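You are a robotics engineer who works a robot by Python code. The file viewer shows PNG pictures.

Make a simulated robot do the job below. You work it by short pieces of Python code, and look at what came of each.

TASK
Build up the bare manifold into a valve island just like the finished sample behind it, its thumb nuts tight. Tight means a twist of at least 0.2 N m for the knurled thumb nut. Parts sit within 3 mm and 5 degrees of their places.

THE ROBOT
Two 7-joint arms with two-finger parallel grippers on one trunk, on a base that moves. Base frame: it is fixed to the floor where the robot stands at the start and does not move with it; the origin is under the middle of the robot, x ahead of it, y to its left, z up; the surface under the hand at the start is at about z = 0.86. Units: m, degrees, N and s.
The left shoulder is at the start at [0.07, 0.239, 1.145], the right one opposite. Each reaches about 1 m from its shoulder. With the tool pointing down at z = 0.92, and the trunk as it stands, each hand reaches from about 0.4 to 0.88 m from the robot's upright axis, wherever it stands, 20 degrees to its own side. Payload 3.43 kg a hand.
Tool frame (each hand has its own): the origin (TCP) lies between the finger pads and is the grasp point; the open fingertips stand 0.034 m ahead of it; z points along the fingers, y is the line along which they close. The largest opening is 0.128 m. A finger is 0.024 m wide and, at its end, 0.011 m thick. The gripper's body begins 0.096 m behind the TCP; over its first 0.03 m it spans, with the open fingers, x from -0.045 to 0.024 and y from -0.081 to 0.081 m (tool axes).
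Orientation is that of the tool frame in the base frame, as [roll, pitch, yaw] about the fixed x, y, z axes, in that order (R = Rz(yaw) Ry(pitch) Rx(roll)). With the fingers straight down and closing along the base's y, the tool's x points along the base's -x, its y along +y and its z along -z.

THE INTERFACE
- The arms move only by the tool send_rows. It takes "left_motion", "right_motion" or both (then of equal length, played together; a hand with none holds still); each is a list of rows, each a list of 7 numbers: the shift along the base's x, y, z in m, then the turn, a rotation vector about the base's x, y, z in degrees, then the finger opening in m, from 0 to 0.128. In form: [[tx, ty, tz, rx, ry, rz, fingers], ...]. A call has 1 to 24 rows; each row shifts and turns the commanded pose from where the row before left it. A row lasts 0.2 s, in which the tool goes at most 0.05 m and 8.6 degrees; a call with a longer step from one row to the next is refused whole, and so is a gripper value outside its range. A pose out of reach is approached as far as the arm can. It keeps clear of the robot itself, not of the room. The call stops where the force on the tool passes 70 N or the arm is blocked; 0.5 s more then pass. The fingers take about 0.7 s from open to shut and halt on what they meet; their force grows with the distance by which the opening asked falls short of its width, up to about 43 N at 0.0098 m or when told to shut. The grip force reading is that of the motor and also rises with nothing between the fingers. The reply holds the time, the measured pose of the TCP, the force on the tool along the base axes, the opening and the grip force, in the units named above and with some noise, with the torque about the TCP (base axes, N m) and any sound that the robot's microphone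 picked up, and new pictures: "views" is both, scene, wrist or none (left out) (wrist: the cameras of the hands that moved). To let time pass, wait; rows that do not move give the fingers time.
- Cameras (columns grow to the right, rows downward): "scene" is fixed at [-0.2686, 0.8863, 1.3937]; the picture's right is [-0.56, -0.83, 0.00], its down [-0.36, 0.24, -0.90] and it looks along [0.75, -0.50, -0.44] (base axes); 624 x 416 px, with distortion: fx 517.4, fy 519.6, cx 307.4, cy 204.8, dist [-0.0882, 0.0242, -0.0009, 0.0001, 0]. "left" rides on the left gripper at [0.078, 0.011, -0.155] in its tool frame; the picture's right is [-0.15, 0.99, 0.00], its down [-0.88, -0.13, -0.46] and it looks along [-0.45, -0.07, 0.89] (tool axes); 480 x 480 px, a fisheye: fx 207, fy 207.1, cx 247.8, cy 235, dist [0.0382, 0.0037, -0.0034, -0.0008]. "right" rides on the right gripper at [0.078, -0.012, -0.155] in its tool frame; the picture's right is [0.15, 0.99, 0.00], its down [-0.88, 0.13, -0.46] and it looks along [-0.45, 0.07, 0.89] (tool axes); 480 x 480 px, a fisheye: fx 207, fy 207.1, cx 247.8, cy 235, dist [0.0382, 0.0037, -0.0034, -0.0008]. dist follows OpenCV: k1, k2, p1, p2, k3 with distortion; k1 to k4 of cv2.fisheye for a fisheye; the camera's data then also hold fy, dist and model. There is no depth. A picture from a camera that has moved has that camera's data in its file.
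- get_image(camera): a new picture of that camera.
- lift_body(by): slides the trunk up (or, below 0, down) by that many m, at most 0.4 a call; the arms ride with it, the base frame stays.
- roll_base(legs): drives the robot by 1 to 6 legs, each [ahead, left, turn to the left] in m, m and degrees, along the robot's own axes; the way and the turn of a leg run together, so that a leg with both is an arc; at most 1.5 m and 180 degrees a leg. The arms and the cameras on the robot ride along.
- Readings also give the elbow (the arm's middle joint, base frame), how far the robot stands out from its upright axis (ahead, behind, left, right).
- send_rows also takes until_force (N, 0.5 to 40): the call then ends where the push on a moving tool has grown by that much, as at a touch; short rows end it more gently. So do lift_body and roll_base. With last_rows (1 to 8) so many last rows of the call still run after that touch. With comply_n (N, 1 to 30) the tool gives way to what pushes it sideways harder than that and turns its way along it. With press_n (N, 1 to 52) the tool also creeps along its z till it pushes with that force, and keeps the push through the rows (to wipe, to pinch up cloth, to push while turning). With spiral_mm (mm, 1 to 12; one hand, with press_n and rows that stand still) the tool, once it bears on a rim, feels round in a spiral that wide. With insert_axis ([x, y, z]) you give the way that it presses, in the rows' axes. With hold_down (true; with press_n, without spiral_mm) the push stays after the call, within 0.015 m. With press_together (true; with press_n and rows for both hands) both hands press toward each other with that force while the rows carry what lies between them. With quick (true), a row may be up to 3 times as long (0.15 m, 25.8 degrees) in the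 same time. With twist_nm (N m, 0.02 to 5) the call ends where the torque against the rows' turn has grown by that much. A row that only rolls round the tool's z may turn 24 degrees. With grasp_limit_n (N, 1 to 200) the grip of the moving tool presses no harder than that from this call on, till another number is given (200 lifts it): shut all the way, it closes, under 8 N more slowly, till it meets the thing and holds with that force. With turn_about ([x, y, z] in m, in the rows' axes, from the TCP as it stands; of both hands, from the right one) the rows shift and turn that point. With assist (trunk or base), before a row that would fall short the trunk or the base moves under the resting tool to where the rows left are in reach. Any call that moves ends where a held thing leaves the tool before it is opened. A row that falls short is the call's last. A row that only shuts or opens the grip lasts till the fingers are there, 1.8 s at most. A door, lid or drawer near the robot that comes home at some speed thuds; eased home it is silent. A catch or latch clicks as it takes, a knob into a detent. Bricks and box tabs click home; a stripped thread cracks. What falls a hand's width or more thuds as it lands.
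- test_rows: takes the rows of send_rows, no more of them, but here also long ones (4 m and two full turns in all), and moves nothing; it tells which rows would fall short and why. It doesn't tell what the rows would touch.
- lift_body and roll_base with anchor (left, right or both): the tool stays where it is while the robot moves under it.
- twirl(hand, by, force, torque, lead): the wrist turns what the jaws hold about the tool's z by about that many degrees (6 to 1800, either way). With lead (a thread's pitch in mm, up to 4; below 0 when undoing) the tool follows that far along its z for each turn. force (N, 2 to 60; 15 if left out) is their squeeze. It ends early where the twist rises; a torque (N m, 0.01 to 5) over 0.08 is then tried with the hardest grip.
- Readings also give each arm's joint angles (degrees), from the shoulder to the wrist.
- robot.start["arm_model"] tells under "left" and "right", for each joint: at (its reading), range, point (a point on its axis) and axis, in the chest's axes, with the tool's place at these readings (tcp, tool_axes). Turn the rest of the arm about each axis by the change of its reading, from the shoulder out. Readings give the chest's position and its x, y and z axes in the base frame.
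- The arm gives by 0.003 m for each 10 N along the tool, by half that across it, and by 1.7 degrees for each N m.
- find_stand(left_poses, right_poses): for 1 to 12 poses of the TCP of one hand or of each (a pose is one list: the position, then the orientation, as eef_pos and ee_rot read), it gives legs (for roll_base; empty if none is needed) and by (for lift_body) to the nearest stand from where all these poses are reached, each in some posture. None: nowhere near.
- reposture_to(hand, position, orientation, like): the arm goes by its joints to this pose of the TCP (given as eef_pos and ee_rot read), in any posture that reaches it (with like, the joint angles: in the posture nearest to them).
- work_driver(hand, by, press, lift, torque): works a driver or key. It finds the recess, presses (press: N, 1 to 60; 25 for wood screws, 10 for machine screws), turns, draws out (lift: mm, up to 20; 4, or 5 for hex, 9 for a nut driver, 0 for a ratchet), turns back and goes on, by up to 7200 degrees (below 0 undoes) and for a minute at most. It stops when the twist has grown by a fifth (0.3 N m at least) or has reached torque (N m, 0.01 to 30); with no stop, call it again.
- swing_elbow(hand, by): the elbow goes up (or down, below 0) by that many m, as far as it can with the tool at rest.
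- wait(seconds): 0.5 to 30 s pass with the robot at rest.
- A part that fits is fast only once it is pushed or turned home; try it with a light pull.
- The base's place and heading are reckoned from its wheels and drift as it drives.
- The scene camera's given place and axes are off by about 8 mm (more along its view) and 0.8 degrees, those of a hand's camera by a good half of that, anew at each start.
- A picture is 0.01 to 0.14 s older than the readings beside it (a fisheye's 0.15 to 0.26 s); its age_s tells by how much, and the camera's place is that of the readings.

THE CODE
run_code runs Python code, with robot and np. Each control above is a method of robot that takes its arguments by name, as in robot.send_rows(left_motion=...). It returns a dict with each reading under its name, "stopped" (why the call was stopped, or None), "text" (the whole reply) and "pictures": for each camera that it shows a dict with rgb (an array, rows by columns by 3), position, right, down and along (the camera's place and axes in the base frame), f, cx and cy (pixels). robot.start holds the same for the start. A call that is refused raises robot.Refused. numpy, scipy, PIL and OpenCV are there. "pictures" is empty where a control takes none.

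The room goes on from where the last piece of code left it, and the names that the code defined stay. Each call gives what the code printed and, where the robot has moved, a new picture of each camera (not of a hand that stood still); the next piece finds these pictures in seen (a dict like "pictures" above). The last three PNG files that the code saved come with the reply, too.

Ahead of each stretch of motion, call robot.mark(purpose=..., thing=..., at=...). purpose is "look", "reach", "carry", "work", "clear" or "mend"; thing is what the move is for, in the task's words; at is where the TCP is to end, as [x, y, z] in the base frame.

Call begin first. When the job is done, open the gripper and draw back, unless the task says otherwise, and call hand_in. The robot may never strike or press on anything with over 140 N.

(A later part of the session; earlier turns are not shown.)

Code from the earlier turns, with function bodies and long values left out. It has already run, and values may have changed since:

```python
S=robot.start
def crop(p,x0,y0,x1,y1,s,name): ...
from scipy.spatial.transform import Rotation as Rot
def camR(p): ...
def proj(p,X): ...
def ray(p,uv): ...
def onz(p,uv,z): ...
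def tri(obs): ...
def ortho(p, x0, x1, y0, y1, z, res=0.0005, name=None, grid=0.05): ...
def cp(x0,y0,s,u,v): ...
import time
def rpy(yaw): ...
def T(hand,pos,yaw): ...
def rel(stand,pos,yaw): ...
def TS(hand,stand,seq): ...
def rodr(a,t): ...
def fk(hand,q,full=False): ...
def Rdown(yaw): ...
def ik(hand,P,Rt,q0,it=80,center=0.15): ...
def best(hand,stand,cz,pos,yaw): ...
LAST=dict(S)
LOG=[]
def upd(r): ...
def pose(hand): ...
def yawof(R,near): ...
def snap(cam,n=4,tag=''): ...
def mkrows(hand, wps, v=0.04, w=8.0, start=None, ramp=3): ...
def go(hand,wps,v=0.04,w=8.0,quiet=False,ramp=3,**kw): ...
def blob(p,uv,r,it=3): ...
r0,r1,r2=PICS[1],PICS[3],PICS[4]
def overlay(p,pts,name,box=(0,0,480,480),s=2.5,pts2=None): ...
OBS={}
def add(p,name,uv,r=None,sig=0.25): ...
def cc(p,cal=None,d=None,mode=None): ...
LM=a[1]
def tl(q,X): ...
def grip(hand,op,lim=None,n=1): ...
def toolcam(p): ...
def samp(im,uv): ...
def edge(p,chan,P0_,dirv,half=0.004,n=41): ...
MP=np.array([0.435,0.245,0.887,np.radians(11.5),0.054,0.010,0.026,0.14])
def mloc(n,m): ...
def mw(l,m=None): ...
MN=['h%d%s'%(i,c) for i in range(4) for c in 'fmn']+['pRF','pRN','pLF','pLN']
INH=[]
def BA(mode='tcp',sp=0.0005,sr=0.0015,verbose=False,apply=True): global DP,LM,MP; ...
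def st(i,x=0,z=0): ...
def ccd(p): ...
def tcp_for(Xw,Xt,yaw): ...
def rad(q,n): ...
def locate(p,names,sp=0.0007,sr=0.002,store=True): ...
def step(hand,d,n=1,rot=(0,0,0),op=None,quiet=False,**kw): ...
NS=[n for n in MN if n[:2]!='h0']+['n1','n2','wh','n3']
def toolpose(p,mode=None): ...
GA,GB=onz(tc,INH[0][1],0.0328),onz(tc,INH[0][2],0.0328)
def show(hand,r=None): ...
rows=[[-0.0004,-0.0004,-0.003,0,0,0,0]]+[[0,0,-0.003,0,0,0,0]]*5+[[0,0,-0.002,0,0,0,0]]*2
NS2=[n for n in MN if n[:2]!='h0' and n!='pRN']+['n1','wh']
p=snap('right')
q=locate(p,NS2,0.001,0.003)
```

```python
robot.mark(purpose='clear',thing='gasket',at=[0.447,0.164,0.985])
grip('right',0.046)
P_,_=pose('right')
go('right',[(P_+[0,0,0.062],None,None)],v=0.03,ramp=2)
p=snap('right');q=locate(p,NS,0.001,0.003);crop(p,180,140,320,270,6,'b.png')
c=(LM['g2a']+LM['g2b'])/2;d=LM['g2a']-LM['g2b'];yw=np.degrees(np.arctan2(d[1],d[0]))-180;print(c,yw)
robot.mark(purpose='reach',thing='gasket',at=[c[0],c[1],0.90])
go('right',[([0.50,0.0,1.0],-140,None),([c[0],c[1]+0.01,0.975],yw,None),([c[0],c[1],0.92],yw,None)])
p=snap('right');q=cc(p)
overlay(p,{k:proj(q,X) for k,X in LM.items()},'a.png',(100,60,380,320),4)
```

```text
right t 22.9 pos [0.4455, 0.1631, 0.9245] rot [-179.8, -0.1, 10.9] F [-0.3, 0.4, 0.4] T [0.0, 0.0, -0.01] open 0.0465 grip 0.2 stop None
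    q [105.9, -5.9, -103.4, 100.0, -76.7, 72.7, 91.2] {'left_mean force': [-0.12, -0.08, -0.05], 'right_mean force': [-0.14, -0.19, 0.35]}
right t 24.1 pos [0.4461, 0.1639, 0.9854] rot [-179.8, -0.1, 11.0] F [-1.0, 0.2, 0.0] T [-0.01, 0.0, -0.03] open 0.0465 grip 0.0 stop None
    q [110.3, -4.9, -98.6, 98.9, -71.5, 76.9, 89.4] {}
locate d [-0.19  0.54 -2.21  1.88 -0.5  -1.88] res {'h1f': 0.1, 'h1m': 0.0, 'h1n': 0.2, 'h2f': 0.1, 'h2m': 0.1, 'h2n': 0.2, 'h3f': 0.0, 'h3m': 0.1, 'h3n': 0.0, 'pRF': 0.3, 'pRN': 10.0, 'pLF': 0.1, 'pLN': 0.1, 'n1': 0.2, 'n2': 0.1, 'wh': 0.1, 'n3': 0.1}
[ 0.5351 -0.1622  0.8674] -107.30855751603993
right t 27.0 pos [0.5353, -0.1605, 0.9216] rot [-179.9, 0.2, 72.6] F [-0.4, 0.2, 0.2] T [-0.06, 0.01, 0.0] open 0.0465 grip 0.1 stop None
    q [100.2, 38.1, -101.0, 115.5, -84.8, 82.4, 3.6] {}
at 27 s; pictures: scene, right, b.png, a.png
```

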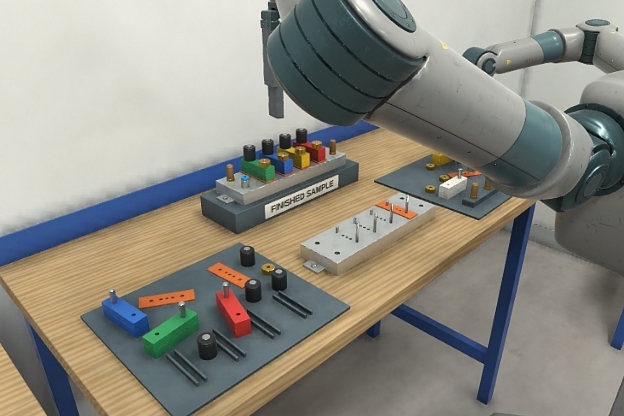

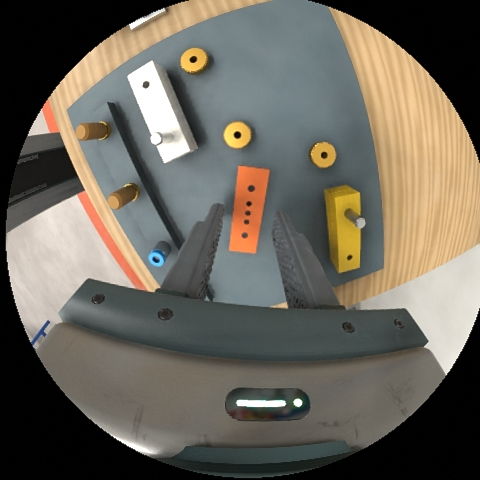

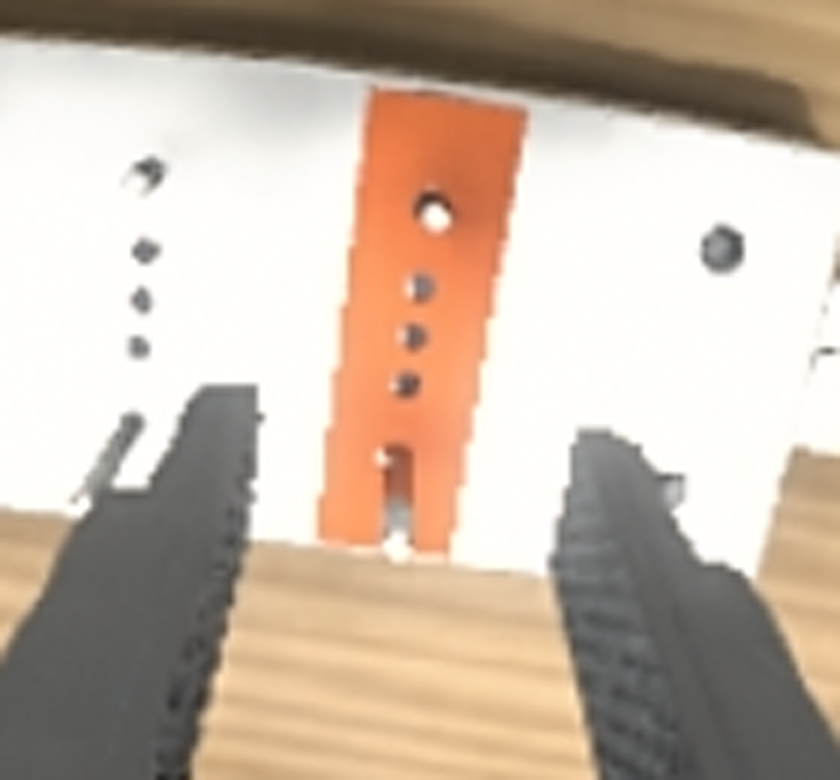

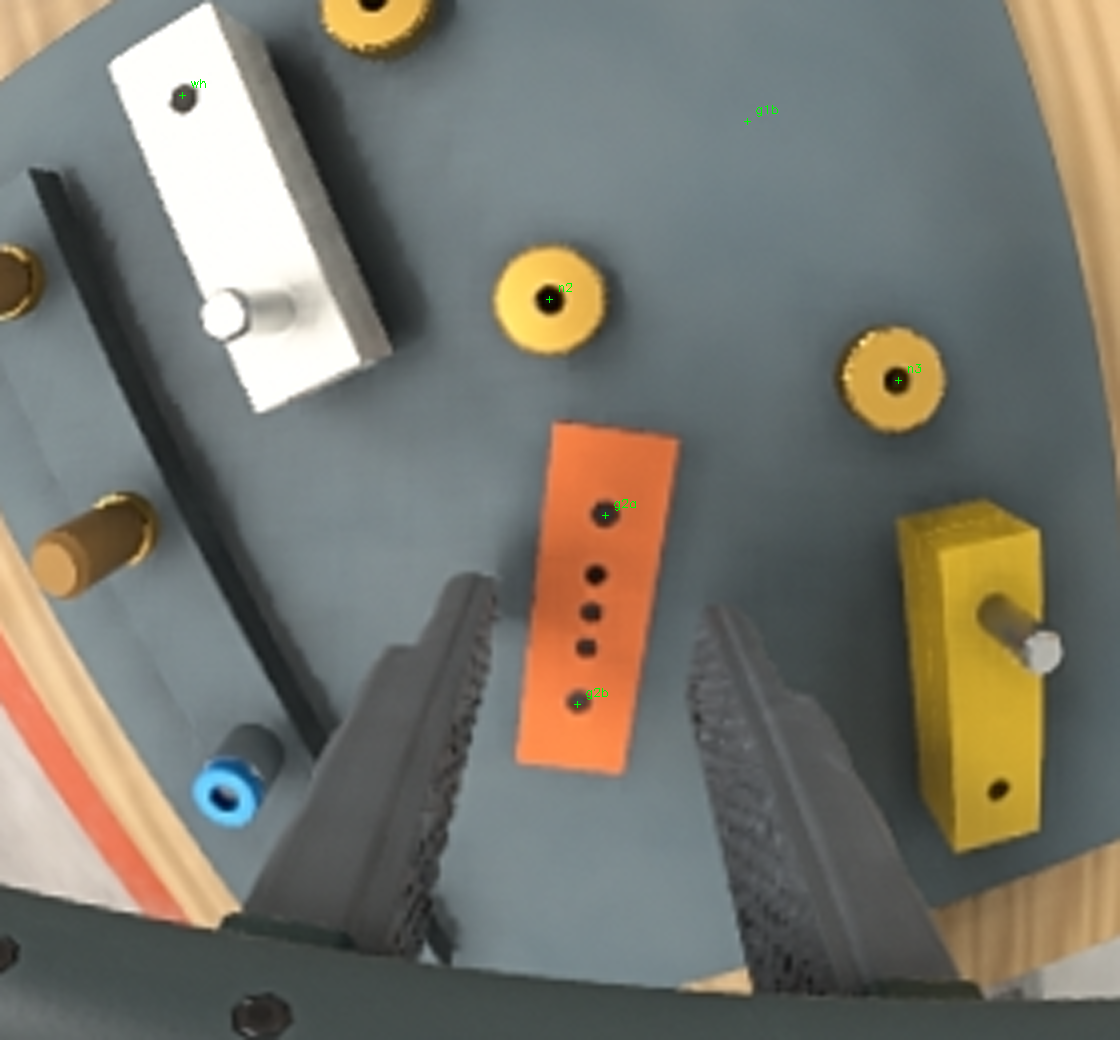

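```python
rg2=p
q=locate(p,['g2a','g2b','n1','n2','n3','wh'],0.001,0.003)
add(p,'ye',cp(100,60,4,998,790),4);add(p,'yeA',cp(100,60,4,1043,652),sig=.4);add(r0,'yeA',cp(110,0,6,324,748),sig=.6)
add(p,'fB',cp(100,60,4,224,796),sig=.4);add(r0,'fB',cp(110,0,6,371,199),sig=.5);add(r1,'fB',cp(60,0,4,146,715),sig=.5)
add(p,'fS2',cp(100,60,4,54,570),sig=.4);add(r0,'fS2',cp(110,0,6,577,143),sig=.5);add(r1,'fS2',cp(60,0,4,174,577),sig=.5)
add(r0,'fS1',cp(110,0,6,806,122),sig=.5);add(r1,'fS1',cp(60,0,4,234,418),sig=.5);add(r2,'fS1',cp(60,70,4,214,729),sig=.5)
go('right',[([c[0],c[1],0.896],None,None)],v=0.004,ramp=1,until_force=2)
p=snap('right',2);q=cc(p)
ga,gb=[onz(q,blob(p,proj(q,LM[k]),5),0.8675) for k in ('g2a','g2b')];print(ga-LM['g2a'],gb-LM['g2b'])
if LAST['right_eef_pos'][2]<0.902 and np.linalg.norm(ga-LM['g2a'])<0.003:
    grip('right',0.0,15)
p=snap('right');rh=p
crop(p,170,130,330,290,6,'a.png')
```

```text
locate d [-0.1   0.24  1.56 -1.54  1.18 -2.14] res {'g2a': 0.2, 'g2b': 0.2, 'n1': 0.1, 'n2': 0.1, 'n3': 0.2, 'wh': 0.1}
right t 29.1 pos [0.5352, -0.1629, 0.9] rot [-179.9, 0.2, 72.6] F [0.1, -0.4, 0.2] T [0.04, 0.0, 0.0] open 0.0465 grip 0.1 stop stopped in row 7 (right hand): the force on the tool changed by as much as was asked; the commanded pose now lies on the row's line, as far along as the tool got
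    q [98.1, 38.3, -101.8, 115.7, -87.3, 81.3, 3.9] {}
[ 0.0009  0.001  -0.0004] [0.0014 0.0016 0.0007]
right t 30.7 pos [0.5355, -0.163, 0.9002] rot [-179.9, 0.0, 72.7] F [-0.5, -0.9, -0.1] T [0.0, -0.01, 0.0] open 0.0291 grip 12.3 stop None
    q [98.0, 38.4, -101.7, 115.7, -87.3, 81.2, 3.7] {'left_mean force': [0.01, 0.22, -0.03], 'right_mean force': [0.13, -0.08, 0.15]}
at 31 s; pictures: scene, right, a.png
```

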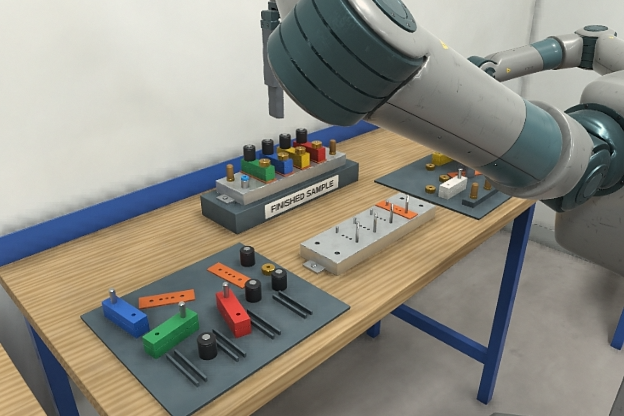

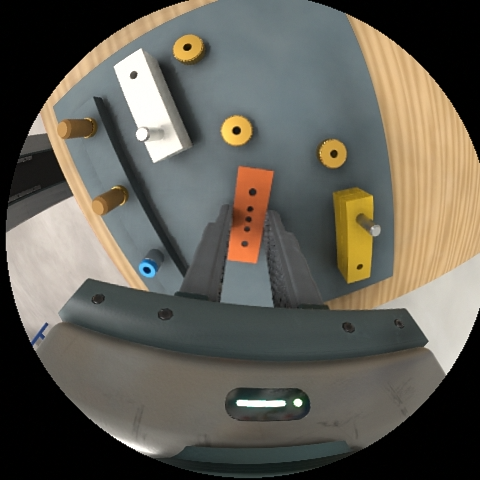

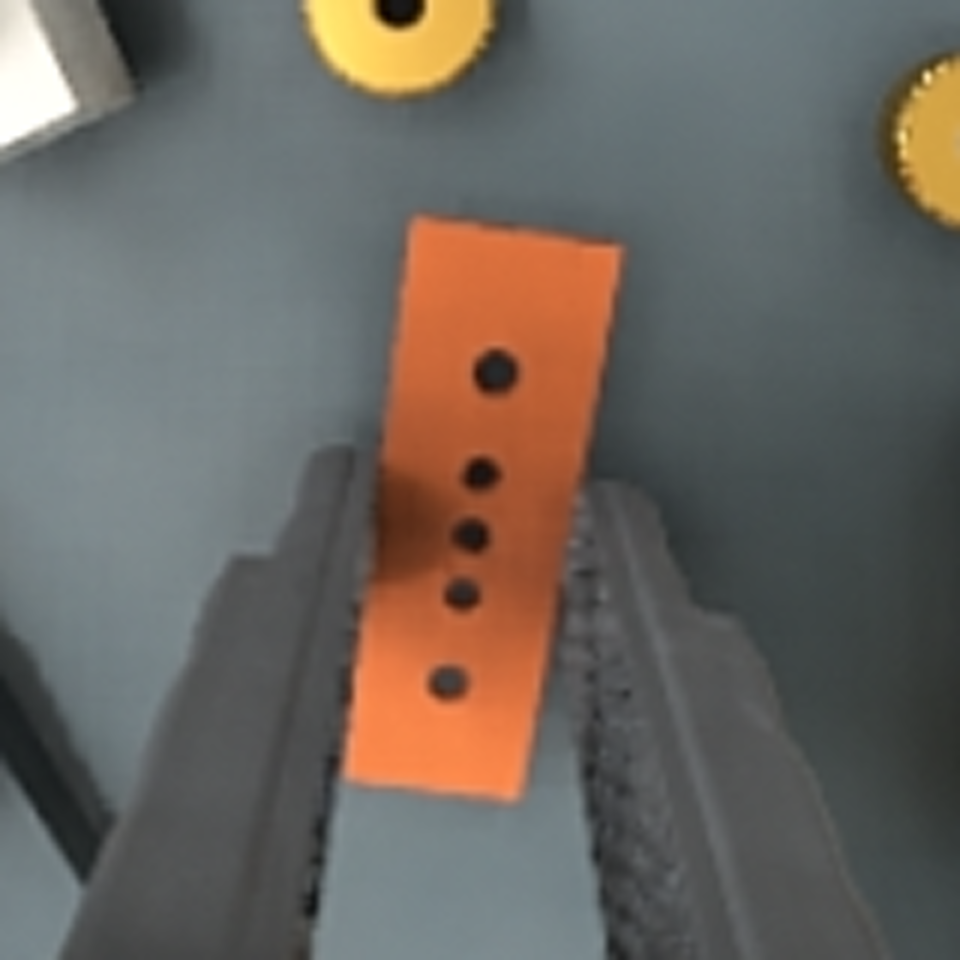

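```python
q=locate(rh,['n1','n2','n3','wh'],0.001,0.003)
INH.append(('right',blob(rh,cp(170,130,6,496,371),5),blob(rh,cp(170,130,6,448,683),4.5),0.0328,rh))
tc=toolcam(rh);GA,GB=onz(tc,INH[-1][1],0.0328),onz(tc,INH[-1][2],0.0328);print(GA,GB)
TH=np.degrees(MP[3])
tg=tcp_for(st(1,-0.026,0.045+0.009),GB,TH-180);print(tg)
robot.mark(purpose='carry',thing='gasket',at=[tg[0],tg[1],0.924])
P_,_=pose('right')
go('right',[(P_+[0,0,0.035],None,None),(P_+[-0.01,0.04,0.09],-113,None),(tg+[0.008,-0.03,0.025],TH-180,None),(tg+[0,0,0.012],None,None),(tg,None,None)],v=0.04)
NS=[n for n in MN if n[:2] not in('h0','h1')]+['n1','n2','wh','n3']
p=snap('right');q=locate(p,NS,0.001,0.003)
print('err stud',tl(q,GB)-st(1,-.026,.045),'dowel',tl(q,GA)-st(1,.026,.045))
crop(p,200,150,300,270,8,'b.png')
```

```text
locate d [-1.67 -1.1   0.22  0.65  0.83 -2.78] res {'n1': 0.1, 'n2': 0.1, 'n3': 0.1, 'wh': 0.1}
[0.0276 0.     0.0328] [-0.0243  0.      0.0328]
[0.4403 0.2192 0.9741]
right t 34.1 pos [0.4404, 0.2211, 0.9725] rot [179.8, -0.1, 10.8] F [-0.5, -0.5, 0.1] T [-0.01, 0.0, 0.02] open 0.0291 grip 12.2 stop None
    q [108.9, -12.9, -98.7, 90.0, -71.4, 77.8, 88.6] {}
locate d [-1.08  0.77  0.32 -0.43  0.48 -0.37] res {'h2f': 0.1, 'h2m': 0.0, 'h2n': 0.1, 'h3f': 0.1, 'h3m': 0.1, 'h3n': 0.1, 'pRF': 0.1, 'pRN': 0.3, 'pLF': 0.0, 'pLN': 0.1, 'n1': 0.1, 'n2': 0.1, 'wh': 0.1, 'n3': 0.1}
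err stud [-0.0005  0.0024  0.0079] dowel [-0.0006  0.0022  0.0079]
at 34 s; pictures: scene, right, b.png
```

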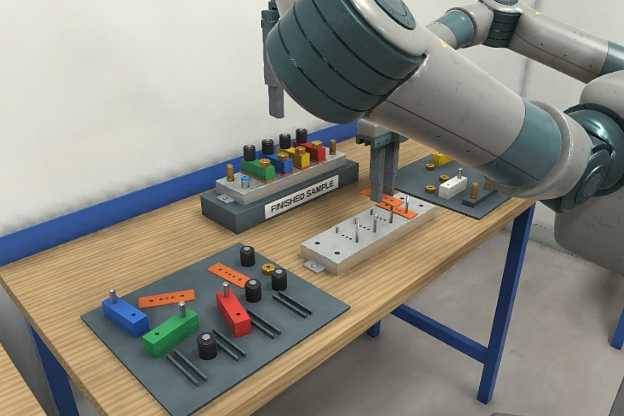

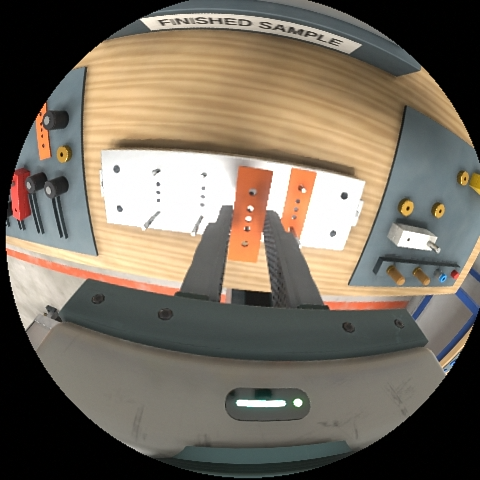

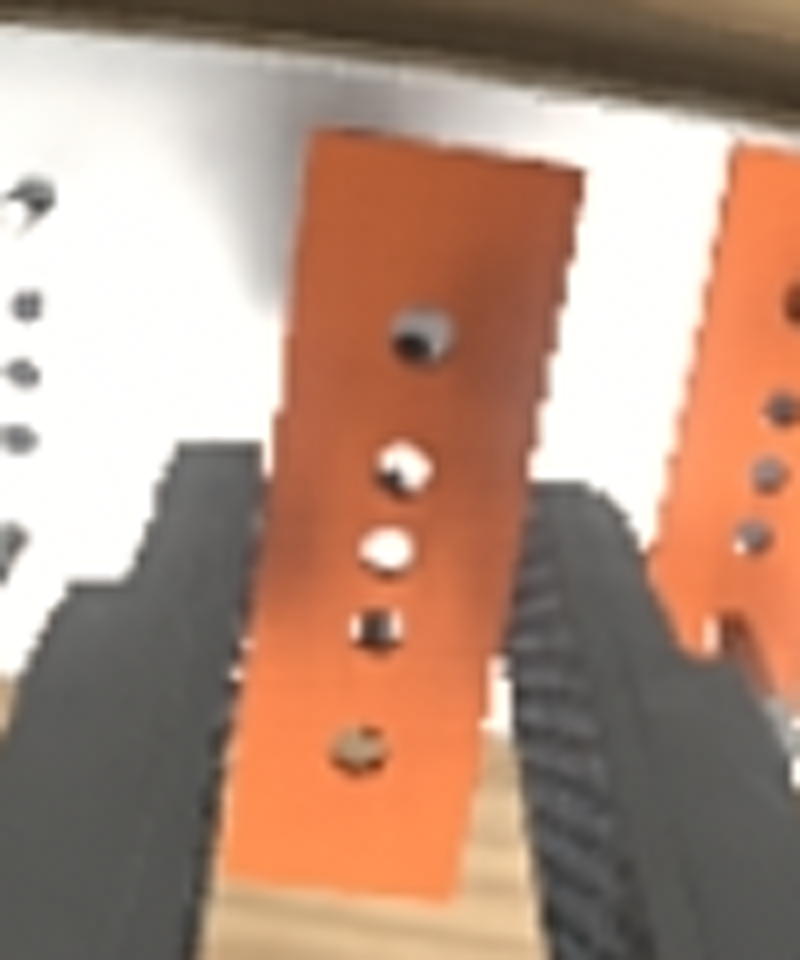

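```python
def look(hand,names,n=3,store=True):
    time.sleep(0.4); p=snap(hand,n); return p,locate(p,names,0.001,0.003,store)
def servo(hand,Xt,Xw,names,zs,tol=0.0005,gain=0.9,Xt2=None,Xw2=None):
    p,q=look(hand,names,store=False); e=tl(q,Xt)-Xw; print('err',e*1e3)
    for z in zs:
        if np.linalg.norm(e[:2])<tol: break
        rz=0
        if Xt2 is not None:
            a=tl(q,Xt2)-tl(q,Xt);b=Xw2-Xw; rz=np.degrees(np.arctan2(a[0]*b[1]-a[1]*b[0],a[:2]@b[:2]))
            if abs(rz)<0.25: rz=0
            r_=tl(q,Xt)-q['T']; e=e+np.radians(rz)*np.array([-r_[1],r_[0],0])
        step(hand,[-e[0]*gain,-e[1]*gain,min(0,z-e[2])],2,rot=(0,0,rz))
        p,q=look(hand,names,store=False); e=tl(q,Xt)-Xw; print('err',e*1e3, '' if Xt2 is None else (tl(q,Xt2)-Xw2)*1e3)
    return p,q,e
p,q,e=servo('right',GB,st(1,-.026,.045),NS,[0.006,0.005],Xt2=GA,Xw2=st(1,.026,.045))
```

```text
locate d [-1.07  0.75  0.32 -0.31  0.52 -0.44] res {'h2f': 0.1, 'h2m': 0.0, 'h2n': 0.1, 'h3f': 0.1, 'h3m': 0.1, 'h3n': 0.1, 'pRF': 0.1, 'pRN': 0.3, 'pLF': 0.1, 'pLN': 0.1, 'n1': 0.1, 'n2': 0.1, 'wh': 0.1, 'n3': 0.1}
err [-0.5146  2.4081  7.8857]
right t 34.8 pos [0.4404, 0.2167, 0.9724] rot [179.8, -0.2, 10.9] F [0.2, 1.4, -0.4] T [0.03, 0.01, 0.03] open 0.0291 grip 12.2 stop None
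    q [108.8, -12.3, -98.8, 90.8, -71.6, 77.5, 88.8] {}
locate d [-1.23  1.87 -1.05  1.65  0.28 -1.08] res {'h2f': 0.1, 'h2m': 0.0, 'h2n': 0.0, 'h3f': 0.1, 'h3m': 0.1, 'h3n': 0.0, 'pRF': 0.2, 'pRN': 0.3, 'pLF': 0.0, 'pLN': 0.1, 'n1': 0.1, 'n2': 0.1, 'wh': 0.1, 'n3': 0.1}
err [-0.5525 -0.6511  6.2384] [-0.6322 -0.868   6.4155]
right t 35.3 pos [0.4406, 0.2166, 0.9724] rot [179.8, -0.1, 10.8] F [-0.1, -0.2, -0.2] T [-0.01, 0.0, 0.01] open 0.0291 grip 12.4 stop None
    q [108.8, -12.3, -98.8, 90.8, -71.6, 77.5, 88.8] {}
locate d [-0.75  1.4  -1.31  1.13  0.43 -0.38] res {'h2f': 0.0, 'h2m': 0.1, 'h2n': 0.2, 'h3f': 0.1, 'h3m': 0.1, 'h3n': 0.1, 'pRF': 0.2, 'pRN': 0.2, 'pLF': 0.1, 'pLN': 0.1, 'n1': 0.1, 'n2': 0.2, 'wh': 0.1, 'n3': 0.1}
err [ 0.0899 -1.2626  5.9914] [ 0.0144 -1.5005  6.0978]
at 35 s; pictures: scene, right
```

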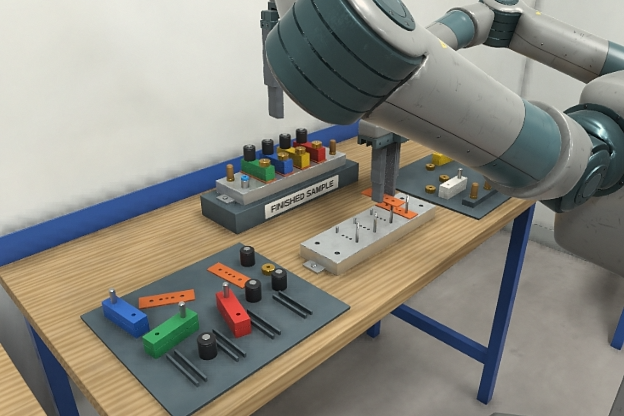

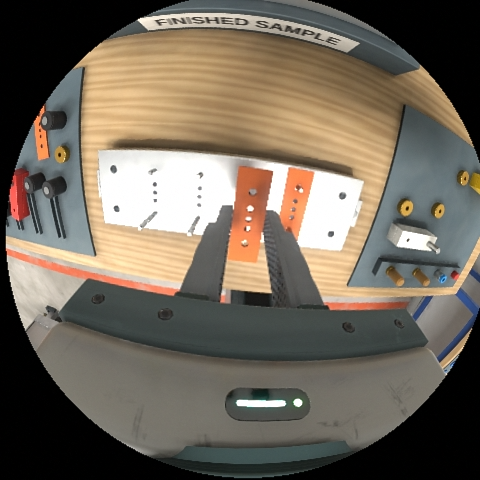

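```python
rows=[[0,0.0005,-0.002,0,0,0,0]]+[[0,0,-0.002,0,0,0,0]]*4
r=upd(robot.send_rows(right_motion=rows,until_force=3));show('right')
p,q=look('right',NS,store=False);print(tl(q,GB)-st(1,-.026,.045),tl(q,GA)-st(1,.026,.045))
```

```text
right t 36.8 pos [0.4403, 0.2175, 0.9615] rot [179.9, -0.1, 10.8] F [0.2, 2.3, 0.7] T [0.05, 0.0, -0.08] open 0.0291 grip 13.0 stop None
    q [108.0, -12.4, -99.6, 91.1, -72.4, 76.7, 89.2] {}
locate d [-0.4   0.11 -0.08  0.99  0.18 -1.21] res {'h2f': 0.3, 'h2m': 0.1, 'h2n': 0.0, 'h3f': 0.2, 'h3m': 0.0, 'h3n': 0.2, 'pRF': 0.1, 'pRN': 0.2, 'pLF': 0.1, 'pLN': 0.1, 'n1': 0.1, 'n2': 0.1, 'wh': 0.2, 'n3': 0.0}
[-0.0002 -0.0009 -0.0039] [-0.0002 -0.0012 -0.0038]
at 37 s; pictures: scene, right
```

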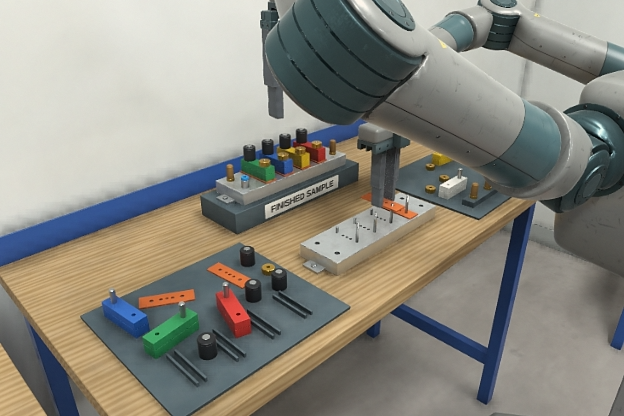

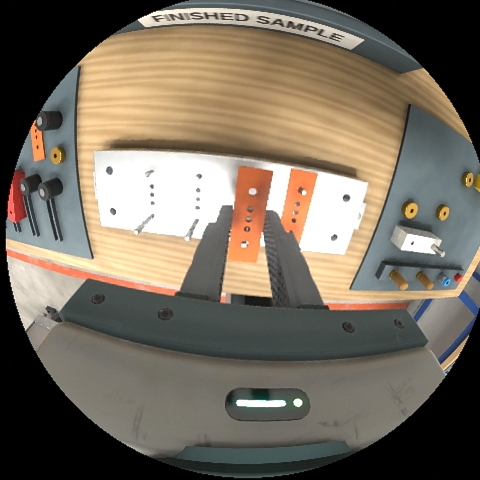

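```python
rows=[[0,0.0007,-0.003,0,0,0.15,0]]+[[0,0,-0.0045,0,0,0,0]]*4+[[0,0,-0.003,0,0,0,0]]*5+[[0,0,-0.002,0,0,0,0]]*2
r=upd(robot.send_rows(right_motion=rows,until_force=6));show('right')
p,q=look('right',NS);print(tl(q,GB)-st(1,-.026,0),tl(q,GA)-st(1,.026,0))
crop(p,200,150,300,270,8,'b.png')
```

```text
right t 40.1 pos [0.4415, 0.2183, 0.9243] rot [179.8, -0.1, 10.9] F [0.6, 0.8, -0.2] T [-0.04, 0.03, 0.02] open 0.0291 grip 12.4 stop stopped in row 12 (right hand): the force on the tool changed by as much as was asked; the commanded pose now lies on the row's line, as far along as the tool got
    q [105.2, -13.2, -102.4, 91.3, -75.2, 74.3, 89.9] {}
locate d [-1.    0.82 -0.44  0.64 -0.94 -1.16] res {'h2f': 0.1, 'h2m': 0.2, 'h2n': 0.1, 'h3f': 0.2, 'h3m': 0.2, 'h3n': 0.1, 'pRF': 0.1, 'pRN': 0.0, 'pLF': 0.2, 'pLN': 0.1, 'n1': 0.1, 'n2': 0.2, 'wh': 0.1, 'n3': 0.2}
[ 0.0005 -0.      0.0033] [ 0.0004 -0.0003  0.0034]
at 40 s; pictures: scene, right, b.png
```

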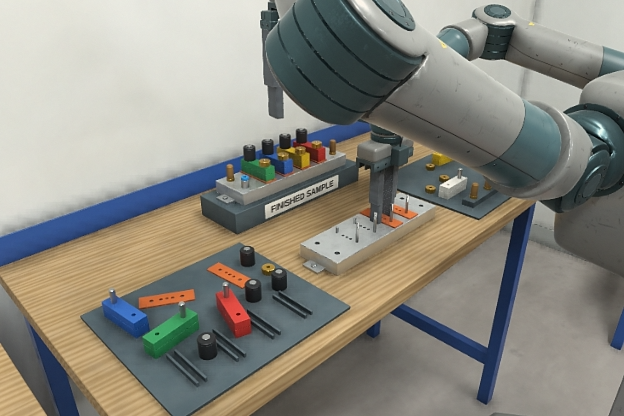

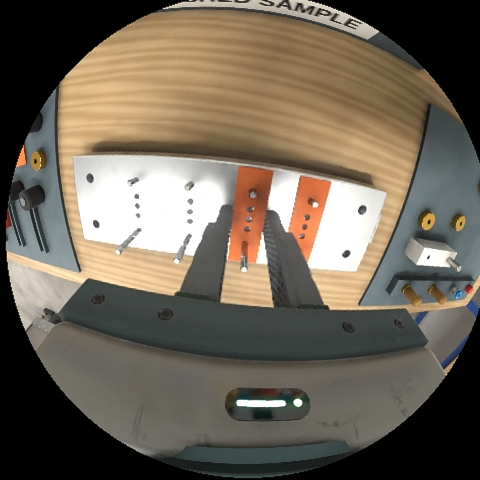

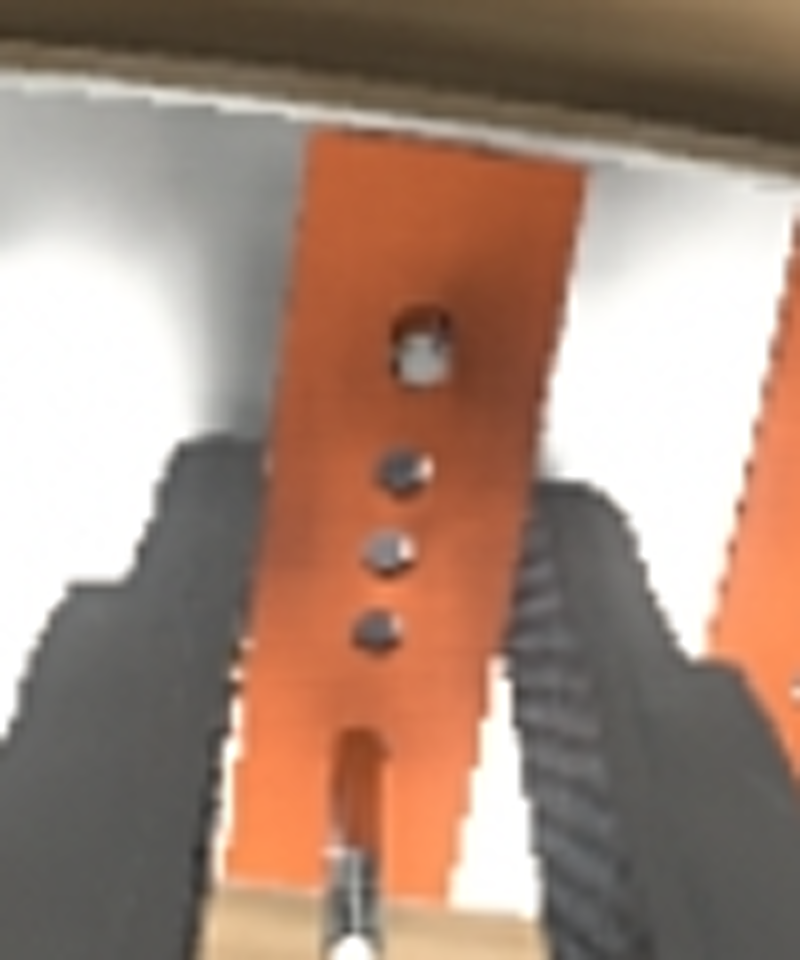

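```python
add(rh,'ye',(359.5,267),4)
BA('avg',sp=0.0008,sr=0.002)
for k in LM:
    if k not in MN: print(k,LM[k])
ortho(ccd(rh),0.59,0.68,-0.25,-0.12,LM['ye'][2],0.00015,'a.png',0.01)
ortho(ccd(rh),0.44,0.53,-0.11,0.02,LM['wh'][2],0.00015,'b.png',0.01)
```

```text
avg cost 113.9 dof 493
right [-6.04  0.76 12.06 -2.78 10.93  8.44] +- [0.63 0.26 0.76 0.87 1.51 1.59]
left [ 1.42 -1.7   2.42  2.56  3.52 -6.76] +- [3.15 2.5  3.38 5.23 6.21 3.27]
scene [-4.96  3.94  5.51  4.28  4.06 -6.58] +- [6.08 2.44 5.43 3.19 6.39 3.1 ]
manifold [0.4364 0.246  0.8874 0.1931 0.0552 0.01   0.026  0.1403] 11.06604132274226 +- [0.66 0.38 0.77 1.6  0.14 0.05 0.08 0.33]
cRF [0.5166 0.0939 0.8895]
cRN [0.4219 0.0755 0.8878]
fB [ 0.4393 -0.1806  0.9028]
fS1 [ 0.4125 -0.0442  0.9135]
fS2 [ 0.4251 -0.1134  0.9133]
g1a [ 0.6098 -0.0013  0.8669]
g1b [ 0.5896 -0.0493  0.8669]
g2a [ 0.5431 -0.1371  0.8682]
g2b [ 0.5279 -0.1869  0.8671]
mR1 [0.6449 0.0612 0.8647]
mR2 [0.3541 0.0049 0.8649]
mR3 [ 0.419  -0.325   0.8649]
n1 [ 0.5133 -0.0068  0.8753]
n2 [ 0.5391 -0.0844  0.8755]
n3 [ 0.6155 -0.1125  0.8754]
wh [ 0.4734 -0.0234  0.8934]
ye [ 0.6365 -0.2179  0.8938]
yeA [ 0.6319 -0.1658  0.9185]
at 40 s; pictures: a.png, b.png
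```

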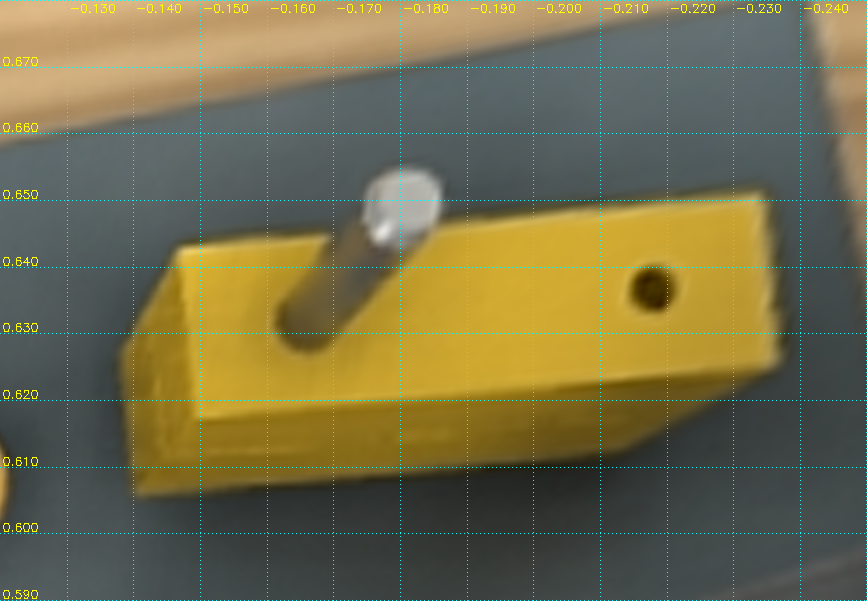

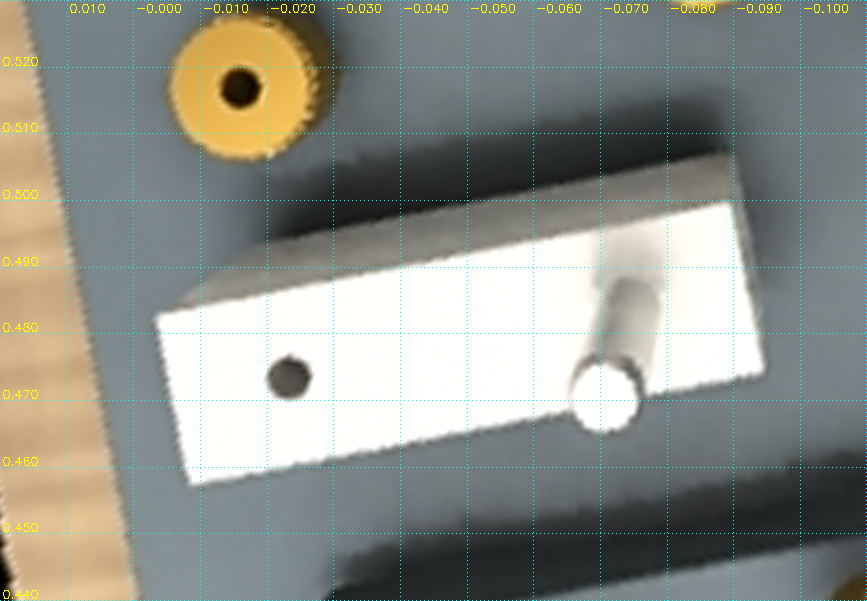

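```python
TH=np.degrees(MP[3])
P_,_=pose('right')
robot.mark(purpose='clear',thing='gasket',at=list(P_+[0,0,0.06]))
grip('right',0.046)
c=(LM['ye']+LM['yeA'])/2;d=LM['yeA']-LM['ye'];yw=np.degrees(np.arctan2(d[1],d[0]))-180;print(c,yw)
robot.mark(purpose='reach',thing='yellow valve',at=[c[0],c[1],0.906])
go('right',[(P_+[0,0,0.062],None,None),(P_+[0.02,-0.04,0.078],-163,None),([c[0]-0.01,c[1]+0.03,0.995],yw,None),([c[0],c[1],0.97],yw,None),([c[0],c[1],0.94],yw,None)])
p,q=look('right',['n1','n2','n3','wh','ye'])
overlay(p,{k:proj(q,X) for k,X in LM.items()},'a.png',(100,60,380,320),4)
```

```text
right t 40.6 pos [0.4419, 0.2185, 0.9243] rot [179.8, 0.0, 10.9] F [0.5, -0.6, 0.8] T [0.03, 0.03, 0.03] open 0.0464 grip 0.1 stop None
    q [105.2, -13.2, -102.4, 91.1, -75.1, 74.4, 89.8] {'left_mean force': [0.04, -0.01, 0.09], 'right_mean force': [0.08, -0.11, 0.42]}
[ 0.6342 -0.1918  0.9062] -84.99982018960901
right t 44.5 pos [0.632, -0.1924, 0.9391] rot [-179.8, -0.3, 95.0] F [0.7, 0.3, 0.6] T [-0.02, 0.0, -0.01] open 0.0465 grip 0.1 stop None
    q [98.1, 36.5, -97.3, 96.7, -83.7, 86.5, -35.4] {}
locate d [ 0.17  0.54  0.99 -0.77 -4.77  0.66] res {'n1': 0.7, 'n2': 0.4, 'n3': 0.1, 'wh': 2.4, 'ye': 0.2}
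at 44 s; pictures: scene, right, a.png
```

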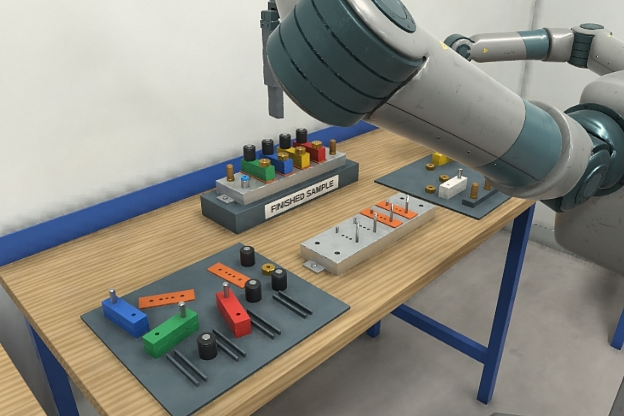

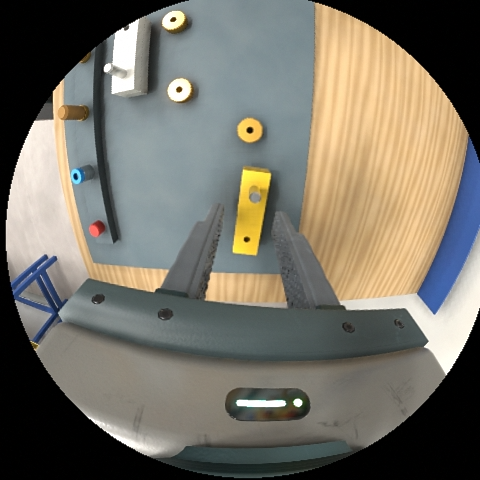

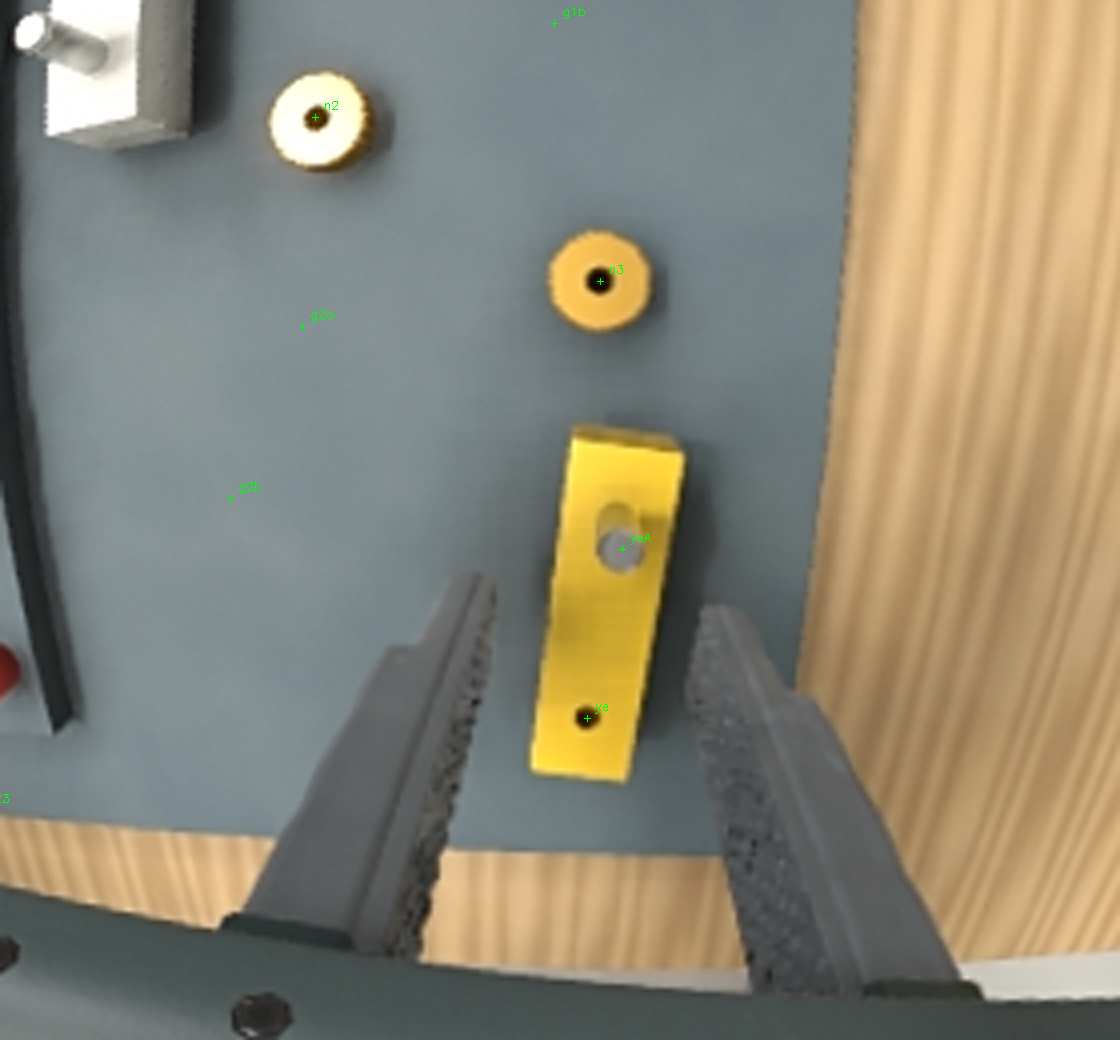

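```python
ry=p
OBS.pop((p['id'],'n1'),None)
add(p,'yeA',cp(100,60,4,620,550),sig=.4)
go('right',[([c[0],c[1],0.906],yw,None)],v=0.015,ramp=2)
grip('right',0.0,30)
p,q=look('right',['n2','n3']);rh=p
print(q['T'],(LM['ye']-q['T'])@q['RT'],(LM['yeA']-q['T'])@q['RT'])
crop(p,190,140,320,290,7,'a.png')
crop(ry,45,90,135,260,6,'b.png')
```

```text
right t 45.8 pos [0.6337, -0.1917, 0.9038] rot [180.0, 0.1, 95.0] F [-0.5, 0.3, 0.4] T [-0.03, -0.04, -0.01] open 0.0465 grip 0.1 stop None
    q [95.3, 36.1, -98.4, 96.6, -86.7, 84.2, -34.9] {}
right t 47.1 pos [0.6339, -0.1903, 0.9047] rot [-179.9, 0.2, 95.0] F [-0.1, -0.7, -0.2] T [0.02, -0.02, -0.02] open 0.0256 grip 25.7 stop None
    q [95.3, 35.9, -98.3, 96.4, -86.6, 84.5, -35.0] {'left_mean force': [-0.06, 0.0, 0.05], 'right_mean force': [0.08, 0.06, -0.17]}
locate d [-0.57 -0.25 -0.37 -0.41 -0.14 -0.75] res {'n2': 0.1, 'n3': 0.1}
[ 0.6344 -0.191   0.9038] [-0.0269 -0.0002  0.0101] [ 0.0253 -0.0003 -0.0148]
at 47 s; pictures: scene, right, a.png, b.png
```

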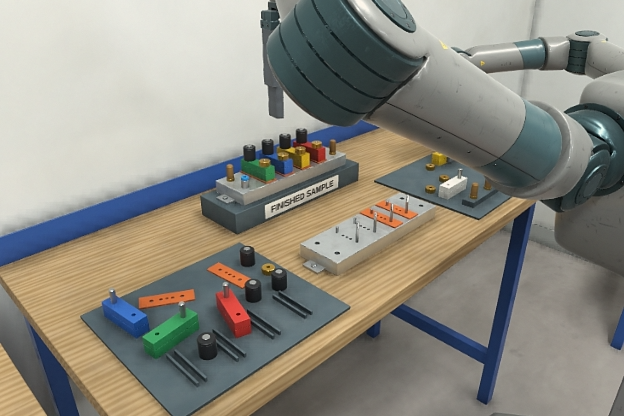

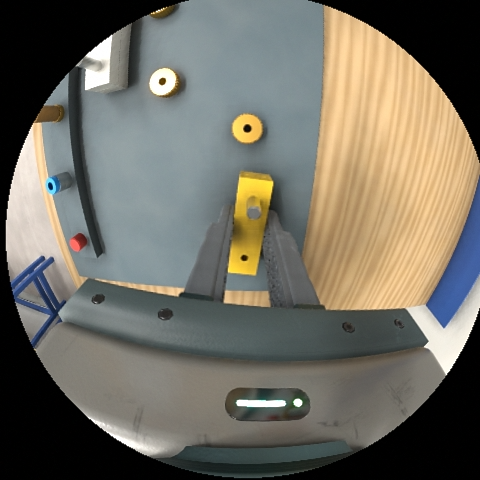

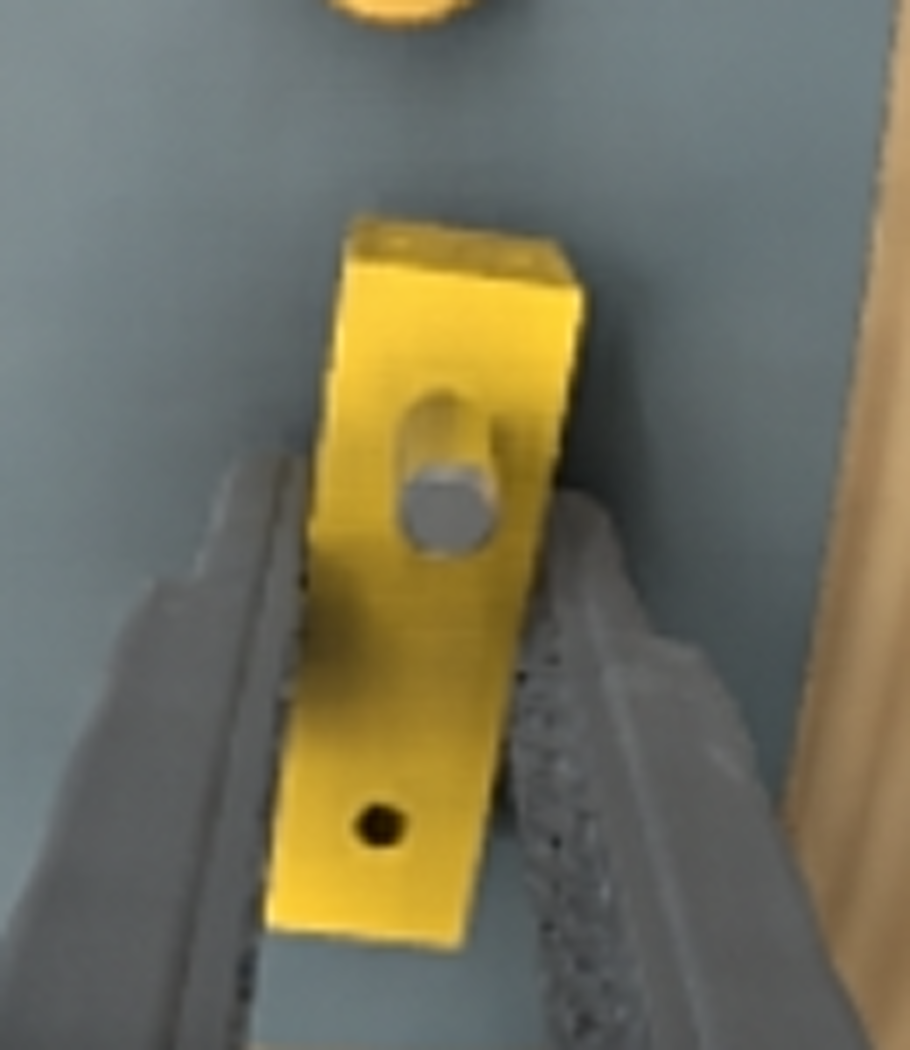

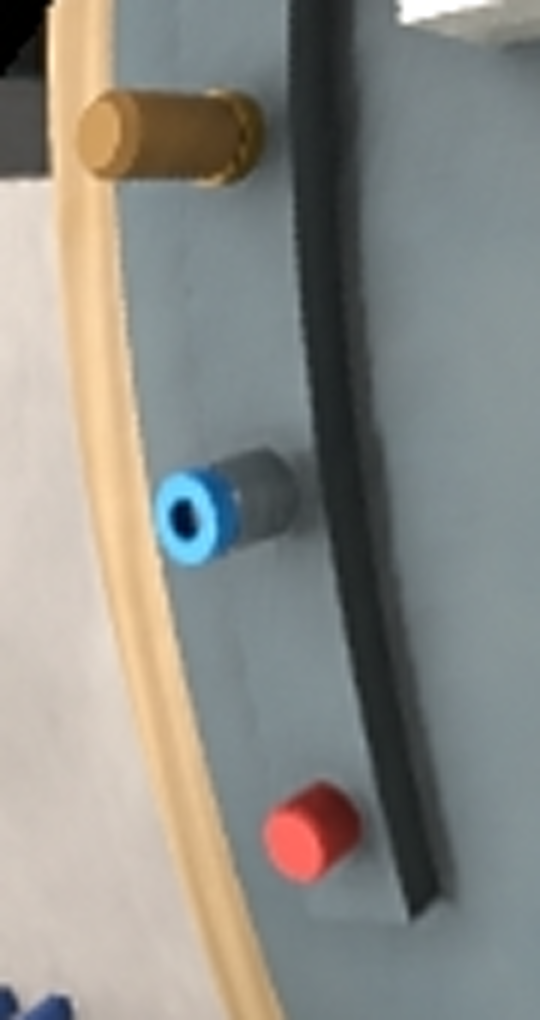

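```python
add(ry,'fS2',cp(45,90,6,100,136),sig=.4);add(ry,'fB',cp(45,90,6,184,517),sig=.4);add(ry,'fR',cp(45,90,6,294,842),sig=.4)
add(r0,'fR',cp(110,0,6,190,262),sig=.5);add(r1,'fR',cp(60,0,4,131,833),sig=.5)
tc=toolcam(rh);VH=onz(tc,blob(rh,cp(190,140,7,380,826),4.8),0.0102);VA=onz(tc,cp(190,140,7,447,512),0.0102-0.025);print(VH,VA)
VH0=VH+[0,0,0.028];VA0=np.array([VH[0]+0.052,0,VH0[2]])
tg=tcp_for(st(1,-0.026,0.045+0.007),VH0,TH-180);print(tg)
robot.mark(purpose='carry',thing='yellow valve',at=[tg[0],tg[1],0.928])
P_,_=pose('right')
go('right',[(P_+[0,0,0.04],None,None),(P_+[-0.02,0.04,0.09],-92,None),(tg+[0.012,-0.03,0.02],TH-180,None),(tg+[0,0,0.012],None,None),(tg,None,None)],v=0.04,ramp=4)
p,q=look('right',NS);print(tl(q,VH0)-st(1,-.026,.045),tl(q,VA0)-st(1,.026,.045))
print(onz(toolcam(p),blob(p,proj(toolcam(p),VH),4.8),0.0102))
```

```text
[-0.0265  0.0001  0.0102] [ 0.0251 -0.     -0.0148]
[0.4422 0.2191 0.9776]
right t 51.0 pos [0.4441, 0.2171, 0.9784] rot [179.4, -0.1, 11.3] F [1.0, -0.5, -1.4] T [0.01, 0.03, 0.0] open 0.0256 grip 25.6 stop None
    q [108.1, -12.1, -97.2, 90.1, -72.3, 79.8, 88.2] {}
locate d [-0.12  0.7   0.22  0.39  0.55 -1.73] res {'h2f': 0.1, 'h2m': 0.2, 'h2n': 0.3, 'h3f': 0.1, 'h3m': 0.0, 'h3n': 0.1, 'pRF': 0.1, 'pRN': 0.2, 'pLF': 0.0, 'pLN': 0.2, 'n1': 0.1, 'n2': 0.1, 'wh': 0.2, 'n3': 0.1}
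[ 0.0013 -0.0021  0.0089] [ 0.0013 -0.0018  0.009 ]
[-0.0265  0.0002  0.0102]
at 51 s; pictures: scene, right
```

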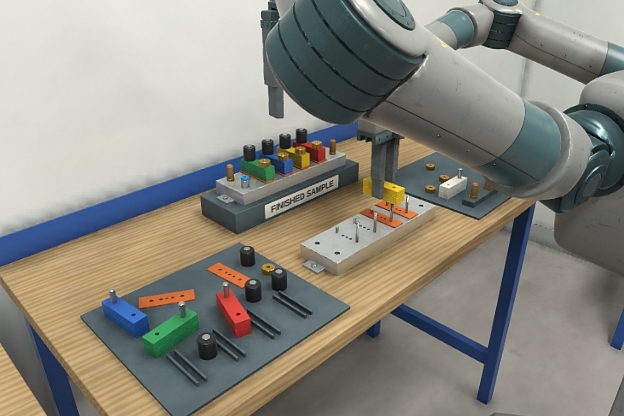

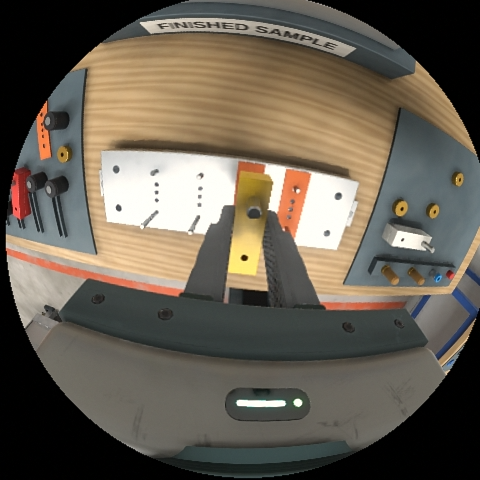

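```python
def align(hand,q,Xt,Xw,yaw,gain=0.85,n=3,**kw):
    rv=Rot.from_matrix(Rdown(yaw)@q['RT'].T).as_rotvec()*gain
    cur=tl(q,Xt); want=cur+(Xw-cur)*[gain,gain,1]
    Tn=want-Rot.from_rotvec(rv).as_matrix()@q['RT']@Xt
    return step(hand,Tn-q['T'],n,rot=np.degrees(rv),**kw)
def rep(q,Xt,Xw,yaw): 
    e=tl(q,Xt)-Xw; print('ERR mm',np.round(e*1e3,2),'rot deg',np.round(Rot.from_matrix(q['RT']@Rdown(yaw).T).as_rotvec(degrees=True),2)); return e
align('right',q,VH0,st(1,-.026,.0485),TH-180)
p,q=look('right',NS,store=False);e=rep(q,VH0,st(1,-.026,.045),TH-180)
```

```text
right t 51.9 pos [0.443, 0.219, 0.9726] rot [-179.8, 0.0, 11.2] F [0.7, -0.4, -1.9] T [0.0, 0.01, 0.01] open 0.0256 grip 25.5 stop None
    q [107.6, -12.0, -97.4, 90.3, -72.7, 78.9, 88.3] {}
locate d [-0.35  0.17  1.28  0.38  0.89  1.37] res {'h2f': 0.1, 'h2m': 0.1, 'h2n': 0.1, 'h3f': 0.2, 'h3m': 0.1, 'h3n': 0.1, 'pRF': 0.2, 'pRN': 0.3, 'pLF': 0.0, 'pLN': 0.2, 'n1': 0.1, 'n2': 0.0, 'wh': 0.2, 'n3': 0.1}
ERR mm [ 1.04 -0.06  4.05] rot deg [0.26 0.04 0.17]
at 52 s; pictures: scene, right
```

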